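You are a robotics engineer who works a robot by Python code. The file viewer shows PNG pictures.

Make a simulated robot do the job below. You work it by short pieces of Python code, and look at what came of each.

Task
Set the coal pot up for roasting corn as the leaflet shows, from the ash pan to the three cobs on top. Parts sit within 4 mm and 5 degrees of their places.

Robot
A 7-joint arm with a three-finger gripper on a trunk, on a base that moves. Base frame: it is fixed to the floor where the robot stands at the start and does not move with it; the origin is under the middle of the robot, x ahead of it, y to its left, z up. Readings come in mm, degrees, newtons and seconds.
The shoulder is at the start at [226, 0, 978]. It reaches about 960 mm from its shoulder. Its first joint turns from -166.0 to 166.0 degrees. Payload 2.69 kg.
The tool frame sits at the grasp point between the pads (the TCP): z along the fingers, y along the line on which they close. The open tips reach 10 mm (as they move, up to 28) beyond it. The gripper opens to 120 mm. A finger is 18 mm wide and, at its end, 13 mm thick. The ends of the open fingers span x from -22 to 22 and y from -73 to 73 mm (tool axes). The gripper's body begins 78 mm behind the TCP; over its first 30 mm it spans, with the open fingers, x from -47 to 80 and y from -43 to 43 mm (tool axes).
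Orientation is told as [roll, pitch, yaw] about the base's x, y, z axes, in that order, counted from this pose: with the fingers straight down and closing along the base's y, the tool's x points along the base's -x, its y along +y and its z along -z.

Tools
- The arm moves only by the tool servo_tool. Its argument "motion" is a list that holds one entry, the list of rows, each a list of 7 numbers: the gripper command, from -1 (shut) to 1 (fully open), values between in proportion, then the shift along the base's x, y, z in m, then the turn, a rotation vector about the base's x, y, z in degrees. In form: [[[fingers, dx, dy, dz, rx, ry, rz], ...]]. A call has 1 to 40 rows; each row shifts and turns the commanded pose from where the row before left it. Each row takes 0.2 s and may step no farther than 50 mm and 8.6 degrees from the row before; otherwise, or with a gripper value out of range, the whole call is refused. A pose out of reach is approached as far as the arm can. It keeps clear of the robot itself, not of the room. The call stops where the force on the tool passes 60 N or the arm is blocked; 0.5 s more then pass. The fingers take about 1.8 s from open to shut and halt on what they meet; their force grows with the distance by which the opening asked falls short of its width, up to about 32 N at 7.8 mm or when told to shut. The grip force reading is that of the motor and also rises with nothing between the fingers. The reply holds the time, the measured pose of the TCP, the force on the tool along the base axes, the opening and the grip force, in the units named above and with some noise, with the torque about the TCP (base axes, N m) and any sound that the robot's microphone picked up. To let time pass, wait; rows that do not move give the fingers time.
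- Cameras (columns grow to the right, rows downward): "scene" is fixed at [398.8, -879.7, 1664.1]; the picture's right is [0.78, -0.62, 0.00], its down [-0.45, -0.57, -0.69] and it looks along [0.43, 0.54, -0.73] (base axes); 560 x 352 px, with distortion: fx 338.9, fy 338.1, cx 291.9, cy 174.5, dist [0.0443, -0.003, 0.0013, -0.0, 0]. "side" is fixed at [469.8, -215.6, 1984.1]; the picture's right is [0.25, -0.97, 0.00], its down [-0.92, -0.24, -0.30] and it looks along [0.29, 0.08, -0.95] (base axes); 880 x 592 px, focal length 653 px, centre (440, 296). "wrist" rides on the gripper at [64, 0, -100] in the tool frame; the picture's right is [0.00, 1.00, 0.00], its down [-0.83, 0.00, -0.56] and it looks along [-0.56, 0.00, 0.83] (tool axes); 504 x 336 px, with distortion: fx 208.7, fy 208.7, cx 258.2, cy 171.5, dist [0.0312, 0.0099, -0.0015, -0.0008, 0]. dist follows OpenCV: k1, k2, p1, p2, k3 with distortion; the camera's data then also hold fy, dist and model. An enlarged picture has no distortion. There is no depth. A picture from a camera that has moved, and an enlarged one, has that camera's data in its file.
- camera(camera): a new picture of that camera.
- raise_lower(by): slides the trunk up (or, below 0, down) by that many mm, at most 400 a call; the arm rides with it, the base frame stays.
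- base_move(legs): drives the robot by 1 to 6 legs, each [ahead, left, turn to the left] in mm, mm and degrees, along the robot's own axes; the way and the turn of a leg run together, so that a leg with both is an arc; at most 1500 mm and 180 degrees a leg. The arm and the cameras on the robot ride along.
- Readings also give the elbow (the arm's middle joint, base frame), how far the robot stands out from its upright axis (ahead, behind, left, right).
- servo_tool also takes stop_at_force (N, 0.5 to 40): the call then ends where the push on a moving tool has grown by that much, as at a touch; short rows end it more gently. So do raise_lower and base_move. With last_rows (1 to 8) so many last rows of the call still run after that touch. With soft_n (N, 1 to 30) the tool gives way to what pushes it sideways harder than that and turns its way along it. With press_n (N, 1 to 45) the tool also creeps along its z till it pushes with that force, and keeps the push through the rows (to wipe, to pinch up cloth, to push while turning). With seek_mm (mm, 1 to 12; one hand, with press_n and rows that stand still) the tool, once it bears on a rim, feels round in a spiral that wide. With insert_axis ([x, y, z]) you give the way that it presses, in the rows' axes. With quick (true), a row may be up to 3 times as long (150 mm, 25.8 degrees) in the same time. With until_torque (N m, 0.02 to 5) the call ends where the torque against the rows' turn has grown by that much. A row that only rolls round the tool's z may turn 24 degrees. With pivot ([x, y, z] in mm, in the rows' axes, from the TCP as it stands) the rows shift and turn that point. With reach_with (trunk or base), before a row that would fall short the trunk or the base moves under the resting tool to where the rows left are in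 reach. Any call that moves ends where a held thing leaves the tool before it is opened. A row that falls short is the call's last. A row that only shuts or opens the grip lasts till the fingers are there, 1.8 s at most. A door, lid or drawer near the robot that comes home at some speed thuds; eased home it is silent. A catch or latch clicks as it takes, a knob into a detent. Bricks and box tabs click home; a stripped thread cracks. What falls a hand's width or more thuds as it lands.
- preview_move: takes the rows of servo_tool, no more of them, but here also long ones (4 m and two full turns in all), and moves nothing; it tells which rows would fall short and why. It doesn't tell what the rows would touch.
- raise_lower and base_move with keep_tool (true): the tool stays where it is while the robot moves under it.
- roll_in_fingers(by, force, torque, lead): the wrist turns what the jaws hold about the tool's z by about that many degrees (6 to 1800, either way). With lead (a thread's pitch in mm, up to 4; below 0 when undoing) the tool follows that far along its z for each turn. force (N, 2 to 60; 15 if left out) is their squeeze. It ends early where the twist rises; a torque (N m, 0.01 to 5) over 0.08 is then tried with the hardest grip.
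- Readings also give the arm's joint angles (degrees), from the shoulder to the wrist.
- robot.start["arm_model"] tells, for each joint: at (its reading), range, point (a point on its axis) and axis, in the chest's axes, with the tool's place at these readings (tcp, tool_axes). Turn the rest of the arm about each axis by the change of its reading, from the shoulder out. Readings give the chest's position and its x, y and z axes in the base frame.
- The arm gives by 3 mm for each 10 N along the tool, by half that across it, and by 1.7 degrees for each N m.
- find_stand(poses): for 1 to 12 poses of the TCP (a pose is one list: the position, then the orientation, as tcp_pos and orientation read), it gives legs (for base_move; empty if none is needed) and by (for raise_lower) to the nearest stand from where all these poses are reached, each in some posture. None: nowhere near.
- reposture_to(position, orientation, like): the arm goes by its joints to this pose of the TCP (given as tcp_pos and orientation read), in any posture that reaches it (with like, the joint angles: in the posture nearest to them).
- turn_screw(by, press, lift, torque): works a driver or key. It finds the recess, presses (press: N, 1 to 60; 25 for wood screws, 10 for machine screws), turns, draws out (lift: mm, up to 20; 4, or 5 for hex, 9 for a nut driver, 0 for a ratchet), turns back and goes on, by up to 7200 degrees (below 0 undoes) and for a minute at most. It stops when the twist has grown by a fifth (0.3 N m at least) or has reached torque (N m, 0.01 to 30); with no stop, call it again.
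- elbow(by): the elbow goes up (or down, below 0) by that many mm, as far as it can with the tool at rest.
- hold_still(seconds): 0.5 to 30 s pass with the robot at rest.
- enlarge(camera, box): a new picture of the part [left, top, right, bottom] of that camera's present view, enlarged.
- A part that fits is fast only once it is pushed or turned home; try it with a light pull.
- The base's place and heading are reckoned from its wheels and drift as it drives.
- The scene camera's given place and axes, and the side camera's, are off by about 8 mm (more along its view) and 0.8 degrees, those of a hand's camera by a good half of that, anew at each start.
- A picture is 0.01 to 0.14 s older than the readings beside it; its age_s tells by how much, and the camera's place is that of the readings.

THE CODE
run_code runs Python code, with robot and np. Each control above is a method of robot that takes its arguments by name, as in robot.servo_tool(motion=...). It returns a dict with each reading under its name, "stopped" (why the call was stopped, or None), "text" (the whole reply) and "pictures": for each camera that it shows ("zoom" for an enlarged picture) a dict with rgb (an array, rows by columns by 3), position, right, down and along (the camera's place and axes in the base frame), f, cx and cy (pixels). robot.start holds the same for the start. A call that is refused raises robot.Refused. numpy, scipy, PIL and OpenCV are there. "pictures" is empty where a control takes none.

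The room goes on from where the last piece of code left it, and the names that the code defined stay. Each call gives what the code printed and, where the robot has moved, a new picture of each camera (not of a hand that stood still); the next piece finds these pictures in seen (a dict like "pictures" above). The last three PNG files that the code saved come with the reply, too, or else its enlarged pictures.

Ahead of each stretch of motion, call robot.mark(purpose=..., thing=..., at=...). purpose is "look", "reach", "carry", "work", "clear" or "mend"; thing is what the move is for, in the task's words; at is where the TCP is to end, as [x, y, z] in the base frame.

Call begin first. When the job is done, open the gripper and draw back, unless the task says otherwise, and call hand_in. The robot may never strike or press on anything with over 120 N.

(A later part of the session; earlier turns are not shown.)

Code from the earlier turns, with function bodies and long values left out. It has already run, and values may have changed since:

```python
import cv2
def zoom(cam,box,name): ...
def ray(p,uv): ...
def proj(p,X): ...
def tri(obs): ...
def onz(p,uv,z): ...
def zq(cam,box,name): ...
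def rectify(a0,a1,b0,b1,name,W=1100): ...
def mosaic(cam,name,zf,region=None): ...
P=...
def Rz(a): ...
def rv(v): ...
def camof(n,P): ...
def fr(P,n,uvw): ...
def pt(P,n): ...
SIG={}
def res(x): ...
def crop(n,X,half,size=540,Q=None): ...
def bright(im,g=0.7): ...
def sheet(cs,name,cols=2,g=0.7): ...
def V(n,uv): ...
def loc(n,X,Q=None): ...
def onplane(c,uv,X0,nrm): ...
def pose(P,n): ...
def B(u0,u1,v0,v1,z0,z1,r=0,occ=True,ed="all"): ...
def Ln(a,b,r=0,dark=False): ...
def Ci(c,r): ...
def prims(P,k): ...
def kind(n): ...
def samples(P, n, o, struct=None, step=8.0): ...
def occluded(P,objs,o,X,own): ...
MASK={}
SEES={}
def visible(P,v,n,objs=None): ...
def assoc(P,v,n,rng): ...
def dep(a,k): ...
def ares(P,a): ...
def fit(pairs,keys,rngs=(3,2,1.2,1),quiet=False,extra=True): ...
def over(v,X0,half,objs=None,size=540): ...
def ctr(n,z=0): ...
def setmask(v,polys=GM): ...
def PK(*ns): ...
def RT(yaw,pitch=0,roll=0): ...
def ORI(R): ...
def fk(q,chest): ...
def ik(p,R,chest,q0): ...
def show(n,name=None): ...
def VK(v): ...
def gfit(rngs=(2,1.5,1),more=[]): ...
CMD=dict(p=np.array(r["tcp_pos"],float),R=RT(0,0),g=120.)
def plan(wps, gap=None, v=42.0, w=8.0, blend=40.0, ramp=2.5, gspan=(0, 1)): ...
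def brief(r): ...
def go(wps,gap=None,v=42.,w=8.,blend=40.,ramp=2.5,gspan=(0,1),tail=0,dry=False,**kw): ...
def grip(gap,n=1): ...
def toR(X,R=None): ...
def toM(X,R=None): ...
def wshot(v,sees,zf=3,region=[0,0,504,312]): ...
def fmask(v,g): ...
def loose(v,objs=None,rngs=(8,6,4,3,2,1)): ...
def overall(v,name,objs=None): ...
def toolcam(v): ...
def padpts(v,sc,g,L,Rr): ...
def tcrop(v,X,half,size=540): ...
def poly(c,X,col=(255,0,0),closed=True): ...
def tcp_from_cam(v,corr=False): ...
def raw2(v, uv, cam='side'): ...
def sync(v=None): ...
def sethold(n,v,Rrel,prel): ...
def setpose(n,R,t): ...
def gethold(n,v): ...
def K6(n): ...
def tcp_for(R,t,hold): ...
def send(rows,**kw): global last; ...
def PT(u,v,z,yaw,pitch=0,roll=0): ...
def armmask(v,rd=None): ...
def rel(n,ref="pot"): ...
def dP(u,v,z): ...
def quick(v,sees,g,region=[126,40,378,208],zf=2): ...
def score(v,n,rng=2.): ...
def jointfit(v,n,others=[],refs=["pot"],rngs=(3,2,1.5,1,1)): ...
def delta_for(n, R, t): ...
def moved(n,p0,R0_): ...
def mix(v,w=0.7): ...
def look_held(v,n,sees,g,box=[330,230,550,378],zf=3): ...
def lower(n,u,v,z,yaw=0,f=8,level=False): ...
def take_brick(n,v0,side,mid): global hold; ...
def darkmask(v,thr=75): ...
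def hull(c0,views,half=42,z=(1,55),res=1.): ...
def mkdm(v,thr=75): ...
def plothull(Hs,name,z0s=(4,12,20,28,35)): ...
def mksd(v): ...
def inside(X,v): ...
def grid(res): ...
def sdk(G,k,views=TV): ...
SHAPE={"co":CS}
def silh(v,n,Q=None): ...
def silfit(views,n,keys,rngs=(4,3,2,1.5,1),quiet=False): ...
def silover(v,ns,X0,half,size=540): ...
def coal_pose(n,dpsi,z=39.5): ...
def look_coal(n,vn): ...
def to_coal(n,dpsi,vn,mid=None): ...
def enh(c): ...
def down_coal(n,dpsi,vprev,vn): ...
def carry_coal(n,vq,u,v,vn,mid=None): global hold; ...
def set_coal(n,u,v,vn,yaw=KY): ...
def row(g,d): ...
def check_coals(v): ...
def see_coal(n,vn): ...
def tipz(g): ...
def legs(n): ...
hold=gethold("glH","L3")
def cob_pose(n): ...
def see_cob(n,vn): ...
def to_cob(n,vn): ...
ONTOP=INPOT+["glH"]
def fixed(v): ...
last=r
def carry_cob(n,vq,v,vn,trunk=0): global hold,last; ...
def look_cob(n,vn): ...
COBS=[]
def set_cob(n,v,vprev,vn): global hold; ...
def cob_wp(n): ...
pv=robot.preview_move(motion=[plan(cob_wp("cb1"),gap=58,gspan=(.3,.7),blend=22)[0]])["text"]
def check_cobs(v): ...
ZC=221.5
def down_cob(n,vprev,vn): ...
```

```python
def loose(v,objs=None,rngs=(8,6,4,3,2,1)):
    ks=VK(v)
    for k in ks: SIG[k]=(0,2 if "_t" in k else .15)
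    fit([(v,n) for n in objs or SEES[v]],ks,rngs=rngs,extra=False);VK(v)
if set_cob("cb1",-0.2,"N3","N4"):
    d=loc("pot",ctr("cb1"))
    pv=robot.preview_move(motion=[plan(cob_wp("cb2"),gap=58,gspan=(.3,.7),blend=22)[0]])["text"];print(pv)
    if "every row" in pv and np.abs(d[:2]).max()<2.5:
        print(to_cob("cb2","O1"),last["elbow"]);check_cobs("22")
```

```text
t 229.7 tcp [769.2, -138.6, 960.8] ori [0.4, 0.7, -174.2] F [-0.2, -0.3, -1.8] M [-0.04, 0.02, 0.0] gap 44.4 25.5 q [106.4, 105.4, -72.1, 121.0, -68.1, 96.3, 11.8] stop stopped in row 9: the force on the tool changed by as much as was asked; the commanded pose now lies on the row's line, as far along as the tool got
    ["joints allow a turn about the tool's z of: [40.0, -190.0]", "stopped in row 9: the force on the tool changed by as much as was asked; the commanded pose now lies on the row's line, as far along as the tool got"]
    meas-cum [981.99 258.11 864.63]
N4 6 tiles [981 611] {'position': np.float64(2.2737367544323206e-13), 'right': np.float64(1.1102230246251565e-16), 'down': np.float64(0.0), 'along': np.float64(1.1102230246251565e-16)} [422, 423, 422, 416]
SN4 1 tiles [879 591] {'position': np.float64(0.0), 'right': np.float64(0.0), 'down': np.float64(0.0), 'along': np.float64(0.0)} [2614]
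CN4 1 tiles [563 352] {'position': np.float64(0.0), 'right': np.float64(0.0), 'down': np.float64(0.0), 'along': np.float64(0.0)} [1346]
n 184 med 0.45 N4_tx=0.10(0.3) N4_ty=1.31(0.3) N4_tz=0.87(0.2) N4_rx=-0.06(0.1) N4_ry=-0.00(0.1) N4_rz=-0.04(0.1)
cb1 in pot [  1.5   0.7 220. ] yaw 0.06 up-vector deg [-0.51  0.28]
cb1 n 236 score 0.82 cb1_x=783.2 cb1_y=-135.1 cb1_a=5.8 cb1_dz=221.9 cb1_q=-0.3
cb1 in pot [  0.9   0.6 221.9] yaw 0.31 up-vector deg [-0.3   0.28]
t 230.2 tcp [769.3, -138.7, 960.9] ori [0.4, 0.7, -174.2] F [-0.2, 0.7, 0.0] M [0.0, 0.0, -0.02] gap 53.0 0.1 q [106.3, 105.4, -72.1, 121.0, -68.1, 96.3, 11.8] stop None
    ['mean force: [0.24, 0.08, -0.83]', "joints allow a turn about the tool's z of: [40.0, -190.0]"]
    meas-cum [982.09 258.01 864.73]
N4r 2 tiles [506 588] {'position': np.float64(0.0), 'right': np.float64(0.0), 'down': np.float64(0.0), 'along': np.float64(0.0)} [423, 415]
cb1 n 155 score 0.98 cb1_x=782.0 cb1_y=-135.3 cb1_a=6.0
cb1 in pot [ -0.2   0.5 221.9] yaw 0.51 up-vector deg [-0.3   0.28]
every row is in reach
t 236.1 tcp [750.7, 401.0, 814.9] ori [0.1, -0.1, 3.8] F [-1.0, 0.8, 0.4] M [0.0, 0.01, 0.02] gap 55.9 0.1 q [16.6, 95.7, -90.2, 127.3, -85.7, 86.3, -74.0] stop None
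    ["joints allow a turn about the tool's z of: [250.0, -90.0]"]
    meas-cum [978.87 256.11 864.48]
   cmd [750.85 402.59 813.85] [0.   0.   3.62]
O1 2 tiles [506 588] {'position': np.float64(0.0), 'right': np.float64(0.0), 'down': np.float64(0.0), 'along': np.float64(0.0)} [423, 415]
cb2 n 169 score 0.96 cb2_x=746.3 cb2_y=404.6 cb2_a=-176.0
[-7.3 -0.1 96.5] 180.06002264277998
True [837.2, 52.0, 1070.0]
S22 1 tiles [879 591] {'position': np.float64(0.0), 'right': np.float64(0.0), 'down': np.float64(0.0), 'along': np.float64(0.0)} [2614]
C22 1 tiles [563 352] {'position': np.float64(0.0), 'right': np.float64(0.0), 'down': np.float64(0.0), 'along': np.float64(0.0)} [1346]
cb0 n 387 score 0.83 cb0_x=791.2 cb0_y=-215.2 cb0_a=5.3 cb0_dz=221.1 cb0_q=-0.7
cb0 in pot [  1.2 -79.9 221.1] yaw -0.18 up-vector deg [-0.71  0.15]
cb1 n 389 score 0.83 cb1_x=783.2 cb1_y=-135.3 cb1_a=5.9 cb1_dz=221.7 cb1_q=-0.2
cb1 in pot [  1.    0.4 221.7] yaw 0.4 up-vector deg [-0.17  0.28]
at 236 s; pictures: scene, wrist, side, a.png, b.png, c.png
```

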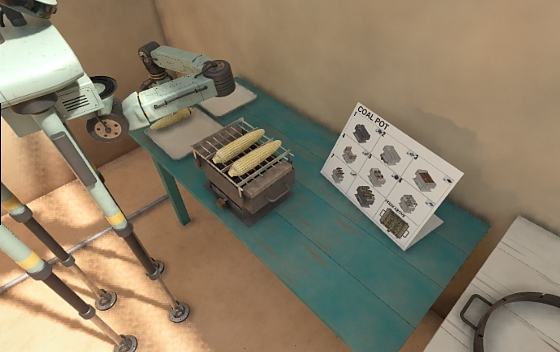

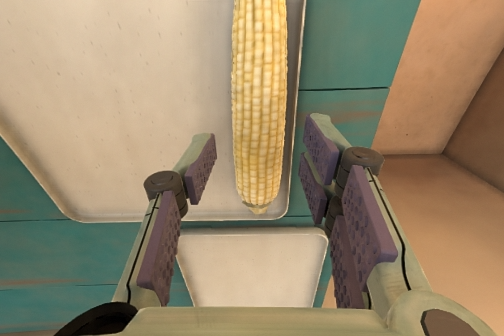

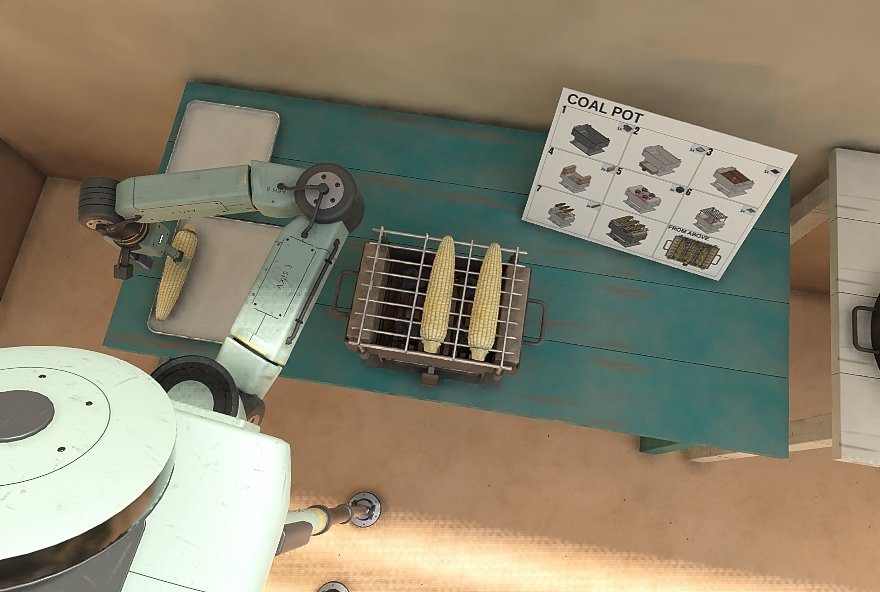

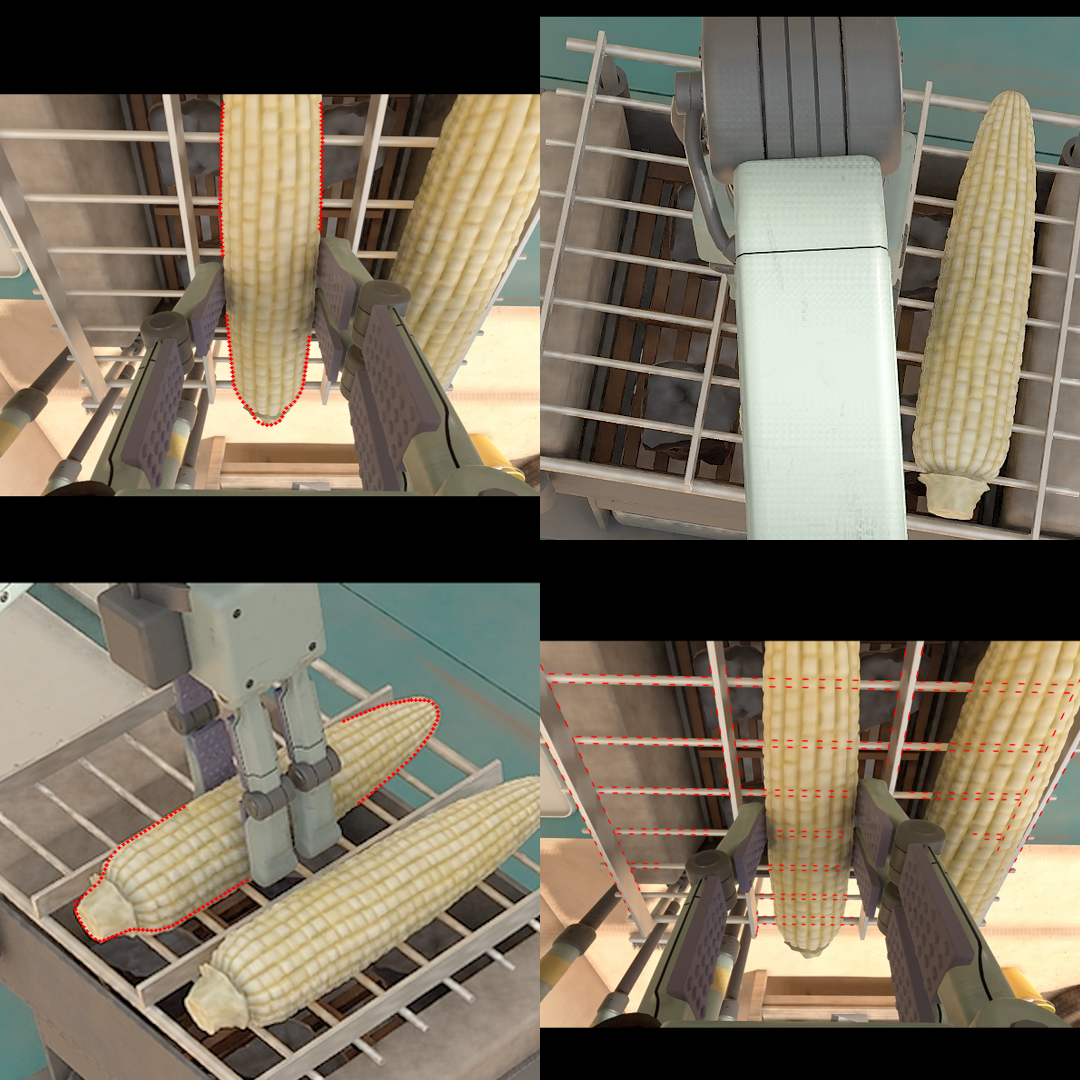

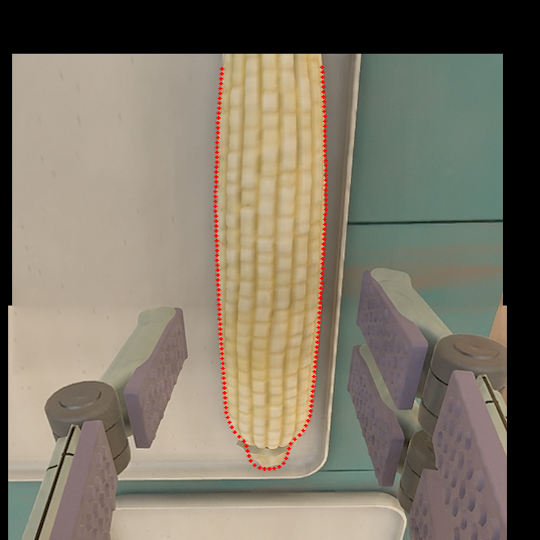

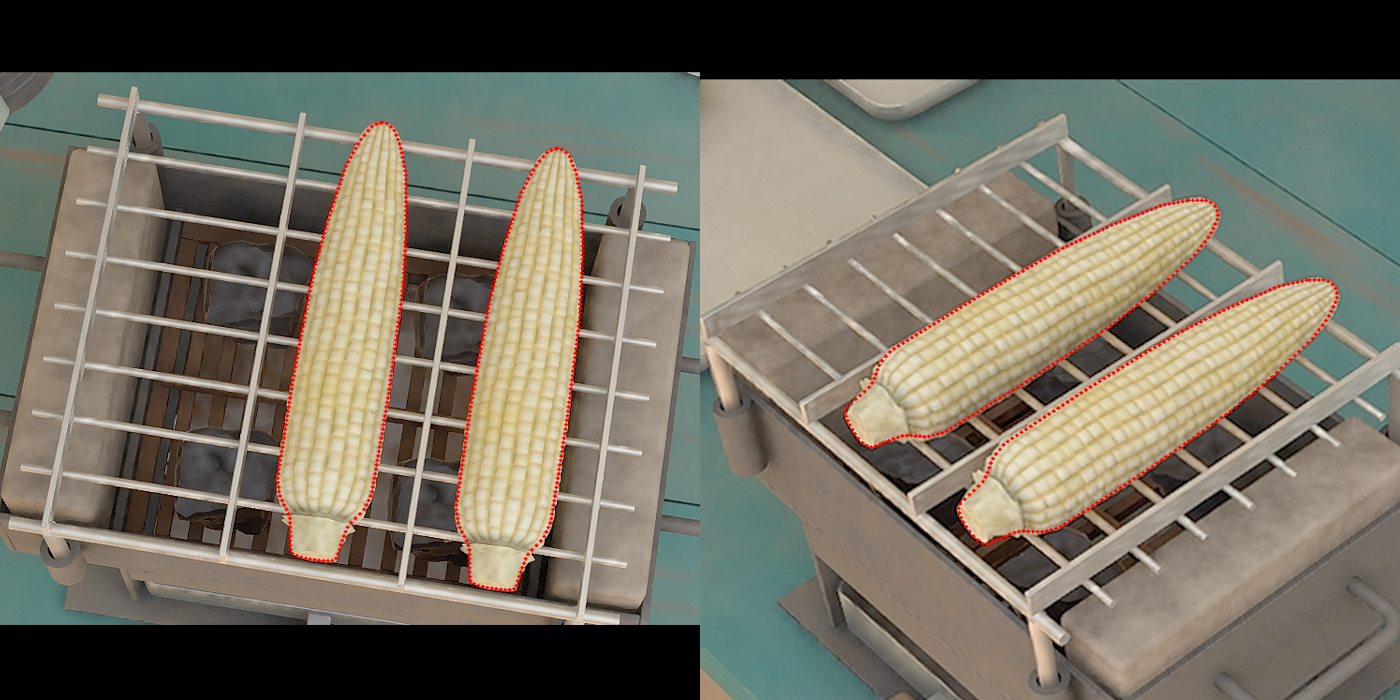

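```python
c1=crop("O1",ctr("cb2"),110);o,d1=ray(c1,(355,100));_,d2=ray(c1,(329,420))
P0=np.array([755.6,332.5,P["zt"]+26.7]);c2=crop("Sb",P0,150,600)
hs=[onplane(c2,uv,o,np.cross(d1,d2))[2]-P["zt"] for uv in((57,452),(163,100))];print(hs)
if max(hs)<17.5 and down_cob("cb2","O1","O2"): print(carry_cob("cb2","O2",79.7,"O3"))
```

```text
[np.float64(12.559830582830159), np.float64(13.688960980545403)]
t 237.4 tcp [751.3, 402.7, 766.7] ori [0.1, -0.1, 3.7] F [0.0, 0.2, -0.3] M [-0.01, 0.03, -0.01] gap 55.9 0.1 q [16.0, 92.6, -96.8, 127.0, -92.1, 82.9, -73.6] stop None
    ["joints allow a turn about the tool's z of: [240.0, -90.0]"]
    meas-cum [980.5  257.55 865.21]
   cmd [749.35 403.55 765.85] [0.   0.   3.78]
elbow [840.8, 52.6, 1045.9]
O2 2 tiles [506 588] {'position': np.float64(0.0), 'right': np.float64(0.0), 'down': np.float64(0.0), 'along': np.float64(0.0)} [423, 415]
cb2 n 154 score 0.97 cb2_x=747.2 cb2_y=404.4 cb2_a=-176.1
[-7.4 -0.1 47.9] 180.02202474926153
t 238.4 tcp [751.3, 402.7, 766.8] ori [0.1, -0.1, 3.7] F [0.3, 0.3, 0.4] M [-0.02, -0.01, 0.01] gap 44.3 25.0 q [16.1, 92.6, -96.8, 127.0, -92.1, 82.9, -73.6] stop None
    ['mean force: [0.0, -0.11, 0.03]', "joints allow a turn about the tool's z of: [240.0, -90.0]"]
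    meas-cum [980.5  257.55 865.31]
elbow [840.8, 52.6, 1045.9]
O2h 2 tiles [506 588] {'position': np.float64(0.0), 'right': np.float64(0.0), 'down': np.float64(0.0), 'along': np.float64(0.0)} [423, 415]
cb2 n 116 score 0.96 cb2_x=747.0 cb2_y=404.5 cb2_a=-176.1
hold [ 7.61 -0.03 21.06] [-179.74   -0.26    0.  ]
28 every row is in reach
t 244.4 tcp [763.6, -60.6, 984.3] ori [0.4, 0.1, -174.7] F [0.3, 0.0, -2.4] M [0.01, 0.01, -0.03] gap 44.3 25.3 q [100.8, 104.7, -64.5, 127.8, -62.9, 100.1, 26.8] stop None
    ["joints allow a turn about the tool's z of: [30.0, -200.0]"]
    meas-cum [979.89 256.53 865.43]
   cmd [762.25 -58.73 983.23] [   0.26   -0.21 -174.72]
O3 6 tiles [981 611] {'position': np.float64(7.105427357601002e-15), 'right': np.float64(1.1102230246251565e-16), 'down': np.float64(1.1102230246251565e-16), 'along': np.float64(1.1102230246251565e-16)} [422, 423, 422, 416]
SO3 1 tiles [879 591] {'position': np.float64(0.0), 'right': np.float64(0.0), 'down': np.float64(0.0), 'along': np.float64(0.0)} [2614]
CO3 1 tiles [563 352] {'position': np.float64(0.0), 'right': np.float64(0.0), 'down': np.float64(0.0), 'along': np.float64(0.0)} [1346]
n 134 med 0.26 O3_tx=0.73(0.4) O3_ty=2.07(0.4) O3_tz=0.75(0.3) O3_rx=0.03(0.1) O3_ry=-0.03(0.1) O3_rz=-0.01(0.1)
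cb2 in pot [  2.1  78.6 245.2] yaw -0.12 up-vector deg [0.18 0.21]
cb2 n 249 score 0.84 cb2_x=777.7 cb2_y=-57.0 cb2_a=5.1 cb2_dz=244.2 cb2_q=-0.3
cb2 in pot [  3.   78.8 244.2] yaw -0.38 up-vector deg [-0.29  0.22]
True
at 244 s; pictures: scene, wrist, side, b.png, a.png
```

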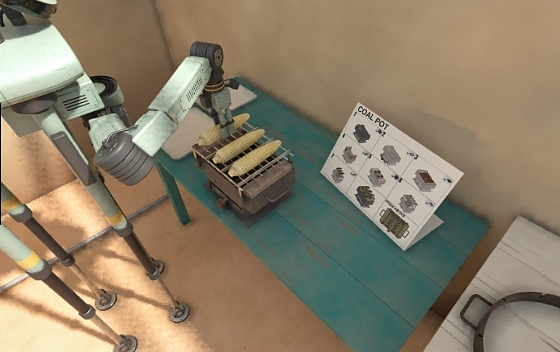

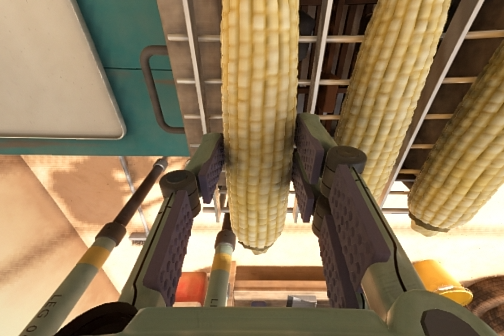

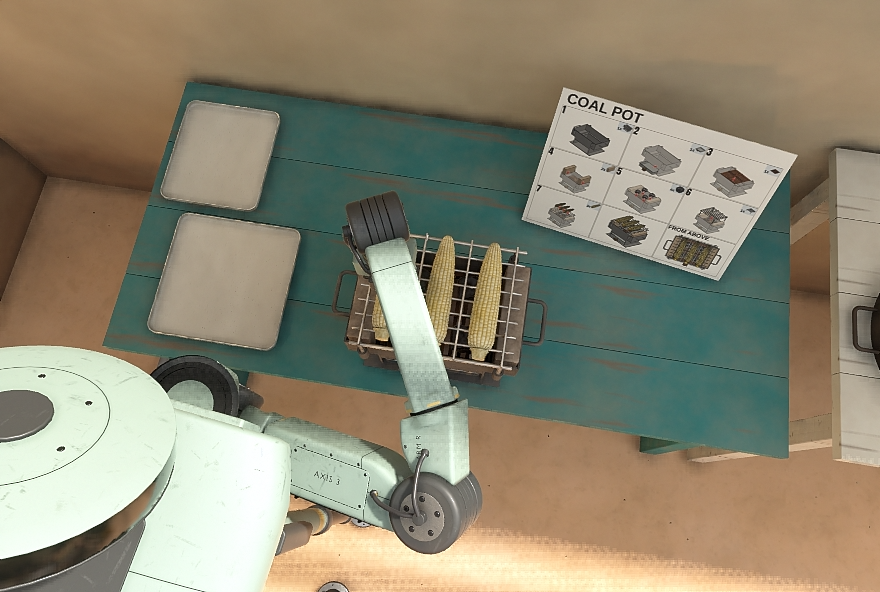

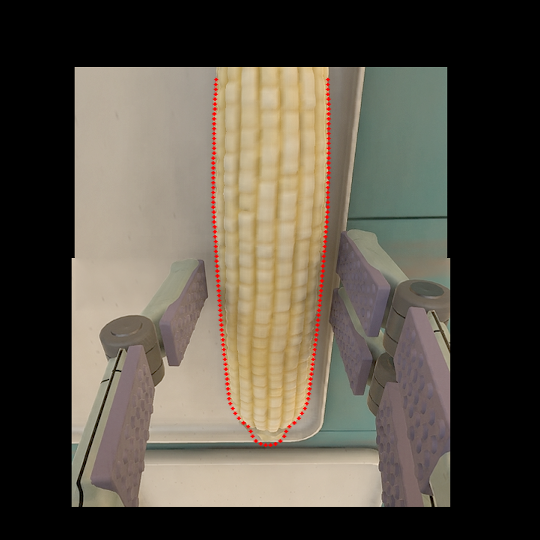

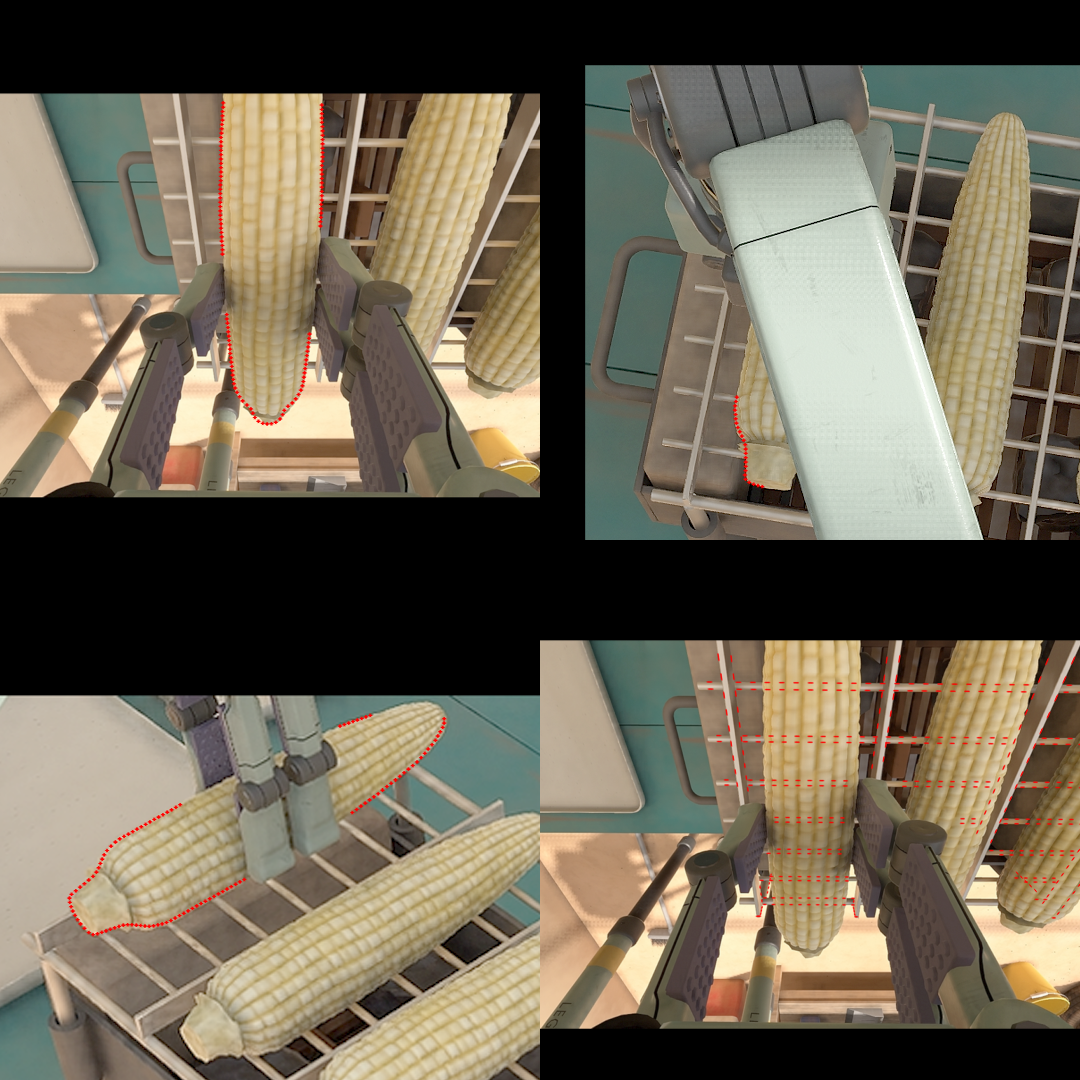

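```python
if set_cob("cb2",79.7,"O3","O4") and np.abs(loc("pot",ctr("cb2"))[:2]-[0,80]).max()<2.5:
    robot.mark(purpose="clear",thing="cob",at=[850,350,1060])
    go([(CMD["p"]+[0,0,85],None),([850,350,1060],None)],gap=120,gspan=(.3,.9),blend=25,v=36)
    check_cobs("23")
    mosaic("side","SF",4,[325,215,552,395]);armmask("SF");mosaic("scene","CF",4,[180,110,320,228]);armmask("CF")
    for v in("SF","CF"):
        SEES[v]=ONTOP+["pan5"];m=MASK[v].astype(np.uint8)
        for k in COBS: R,t=pose(P,k);cv2.fillConvexPoly(m,cv2.convexHull(proj(camof(v,P),SHAPE["cb"][::7]*1.04@R.T+t).astype(np.int32)),1)
        MASK[v]=m>0
    for n in("pan5","glH","brH1","brH2"): fit([("SF",n),("CF",n)],PK(n),rngs=(1.5,1,1),quiet=True);rel(n)
    for k in"xya": P["potB_"+k]=P["pot_"+k]
    for v in("SF","CF"): SEES[v]=["potB"]+ONTOP[1:]+["pan5"]
    fit([("SF","potB"),("CF","potB")],PK("potB"),rngs=(1.5,1,1),quiet=True);rel("potB")
    show("SF","a");show("CF","b")
```

```text
t 246.6 tcp [761.8, -60.0, 962.1] ori [0.2, 0.0, -174.2] F [-0.1, 0.1, -2.3] M [0.03, 0.01, 0.0] gap 44.3 26.0 q [101.2, 103.0, -67.1, 130.0, -65.4, 98.5, 26.7] stop stopped in row 9: the force on the tool changed by as much as was asked; the commanded pose now lies on the row's line, as far along as the tool got
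    ["joints allow a turn about the tool's z of: [50.0, -200.0]", "stopped in row 9: the force on the tool changed by as much as was asked; the commanded pose now lies on the row's line, as far along as the tool got"]
    meas-cum [980.72 256.57 869.39]
O4 6 tiles [981 611] {'position': np.float64(2.2737367544323206e-13), 'right': np.float64(0.0), 'down': np.float64(0.0), 'along': np.float64(0.0)} [422, 423, 422, 416]
SO4 1 tiles [879 591] {'position': np.float64(0.0), 'right': np.float64(0.0), 'down': np.float64(0.0), 'along': np.float64(0.0)} [2614]
CO4 1 tiles [563 352] {'position': np.float64(0.0), 'right': np.float64(0.0), 'down': np.float64(0.0), 'along': np.float64(0.0)} [1346]
n 117 med 0.33 O4_tx=0.75(0.4) O4_ty=0.29(0.4) O4_tz=0.62(0.3) O4_rx=0.00(0.1) O4_ry=-0.02(0.1) O4_rz=0.02(0.1)
cb2 in pot [  1.6  79.8 221.7] yaw 0.14 up-vector deg [-0.24  0.1 ]
cb2 n 264 score 0.81 cb2_x=776.1 cb2_y=-56.3 cb2_a=5.7 cb2_dz=221.8 cb2_q=-0.3
cb2 in pot [  1.5  79.7 221.8] yaw 0.16 up-vector deg [-0.3  0.1]
t 247.3 tcp [761.9, -60.0, 962.1] ori [0.2, 0.0, -174.2] F [0.5, -1.5, -0.5] M [0.01, 0.0, -0.02] gap 52.8 0.1 q [101.2, 103.0, -67.1, 130.0, -65.4, 98.5, 26.7] stop None
    ['mean force: [0.1, -0.01, -0.27]', "joints allow a turn about the tool's z of: [50.0, -200.0]"]
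    meas-cum [980.82 256.57 869.39]
O4r 2 tiles [506 588] {'position': np.float64(0.0), 'right': np.float64(0.0), 'down': np.float64(0.0), 'along': np.float64(0.0)} [423, 415]
cb2 n 154 score 0.98 cb2_x=775.3 cb2_y=-56.6 cb2_a=5.9
cb2 in pot [  0.6  79.5 221.8] yaw 0.44 up-vector deg [-0.3  0.1]
t 251.2 tcp [853.9, 348.2, 1061.2] ori [0.6, 0.0, -174.4] F [0.6, 0.1, -0.4] M [-0.03, -0.03, 0.0] gap 119.9 0.1 q [27.2, 117.1, -70.4, 103.1, -58.7, 101.3, 77.4] stop None
    ["joints allow a turn about the tool's z of: [90.0, -250.0]"]
    meas-cum [982.45 256.6  869.02]
   cmd [ 850.  350. 1060.] [   0.26   -0.21 -174.33]
S23 1 tiles [879 591] {'position': np.float64(0.0), 'right': np.float64(0.0), 'down': np.float64(0.0), 'along': np.float64(0.0)} [2614]
C23 1 tiles [563 352] {'position': np.float64(0.0), 'right': np.float64(0.0), 'down': np.float64(0.0), 'along': np.float64(0.0)} [1346]
cb0 n 387 score 0.82 cb0_x=791.1 cb0_y=-215.2 cb0_a=5.3 cb0_dz=221.0 cb0_q=-0.8
cb0 in pot [  1.2 -79.9 221. ] yaw -0.19 up-vector deg [-0.78  0.15]
cb1 n 389 score 0.81 cb1_x=783.2 cb1_y=-135.2 cb1_a=5.9 cb1_dz=221.8 cb1_q=-0.2
cb1 in pot [  1.    0.5 221.8] yaw 0.38 up-vector deg [-0.22  0.28]
cb2 n 392 score 0.84 cb2_x=776.4 cb2_y=-56.5 cb2_a=5.7 cb2_dz=221.6 cb2_q=-0.6
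cb2 in pot [  1.7  79.5 221.6] yaw 0.15 up-vector deg [-0.6  0.1]
SF 4 tiles [907 719] {'position': np.float64(0.0), 'right': np.float64(0.0), 'down': np.float64(0.0), 'along': np.float64(0.0)} [2614, 2614, 2614, 2614]
CF 2 tiles [563 472] {'position': np.float64(0.0), 'right': np.float64(0.0), 'down': np.float64(0.0), 'along': np.float64(0.0)} [1346, 1346]
pan5 in pot [-0.3  0.7  3.8] yaw -179.79 up-vector deg [0. 0.]
glH in pot [  0.4  -0.3 118.7] yaw -90.1 up-vector deg [-0.17  0.08]
brH1 in pot [ -0.9 128.5  89.1] yaw 0.14 up-vector deg [0. 0.]
brH2 in pot [  -0.1 -129.4   88.9] yaw 0.18 up-vector deg [0. 0.]
potB in pot [0.1 0.1 0. ] yaw 0.01 up-vector deg [0. 0.]
at 251 s; pictures: scene, wrist, side, c.png, a.png, b.png
```

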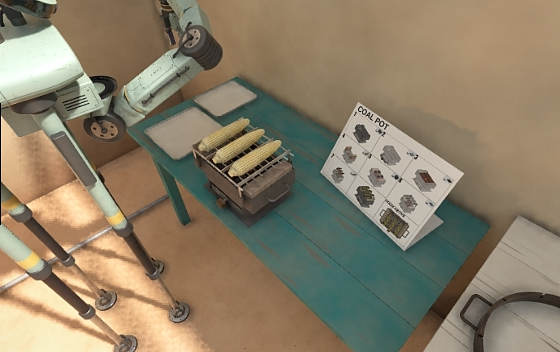

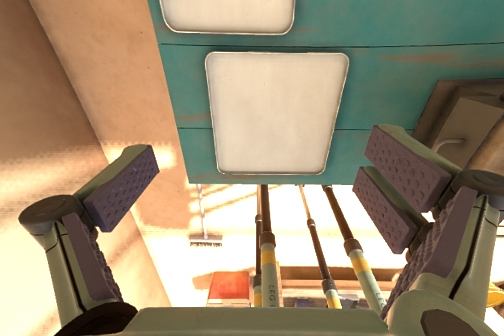

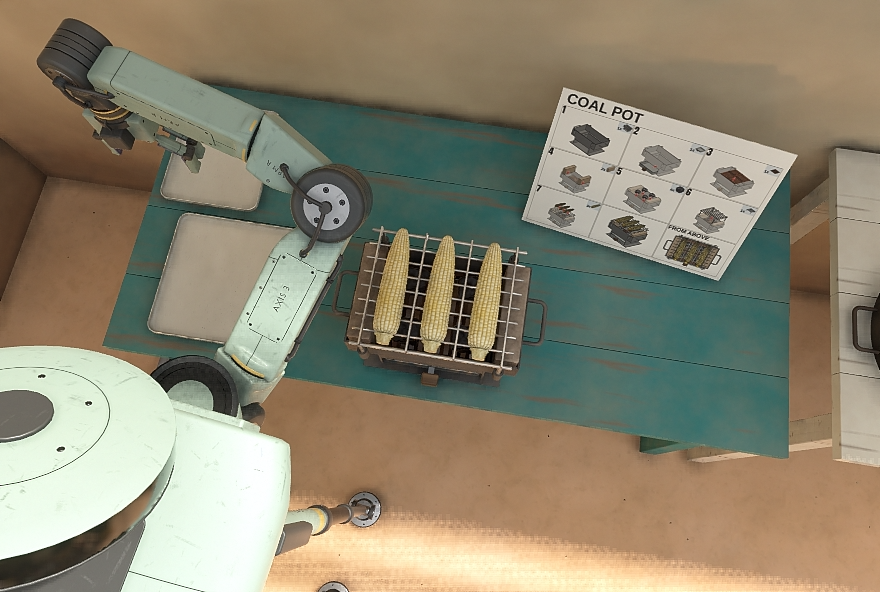

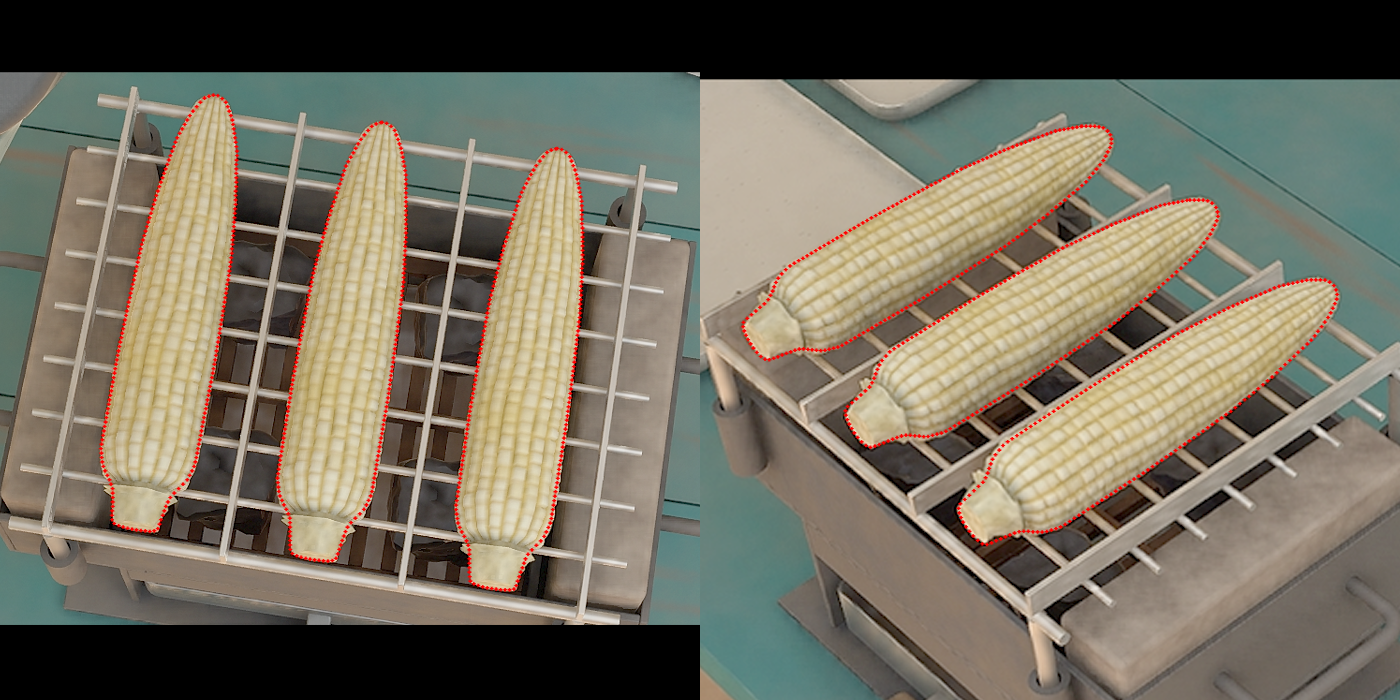

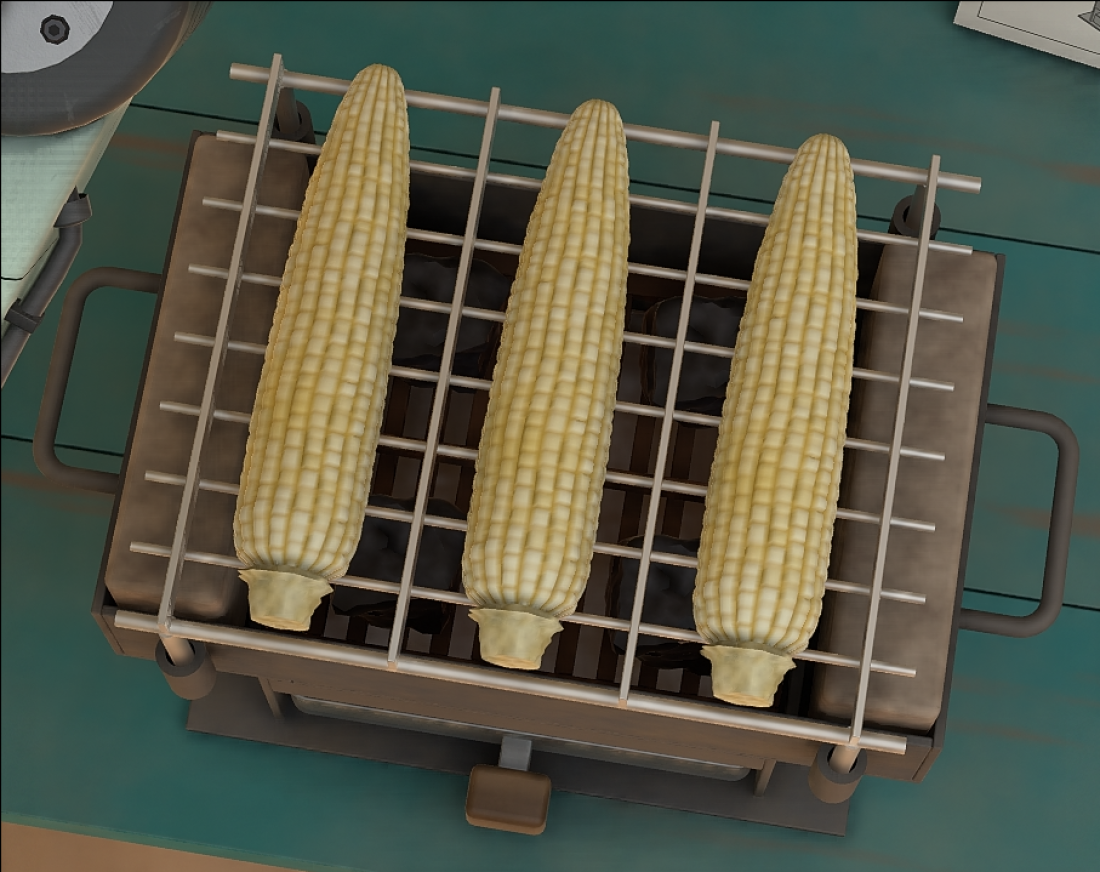

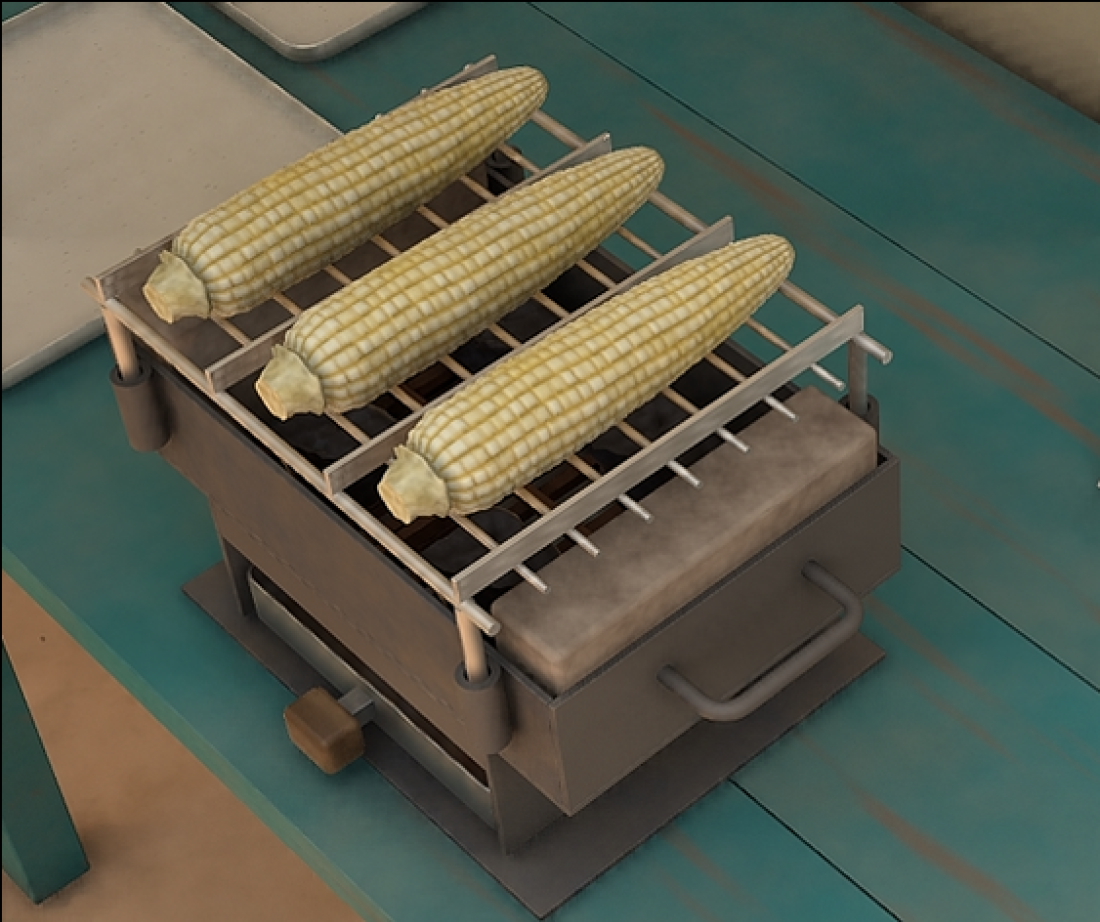

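Request:
hand_in()

```text
Handed in.
```

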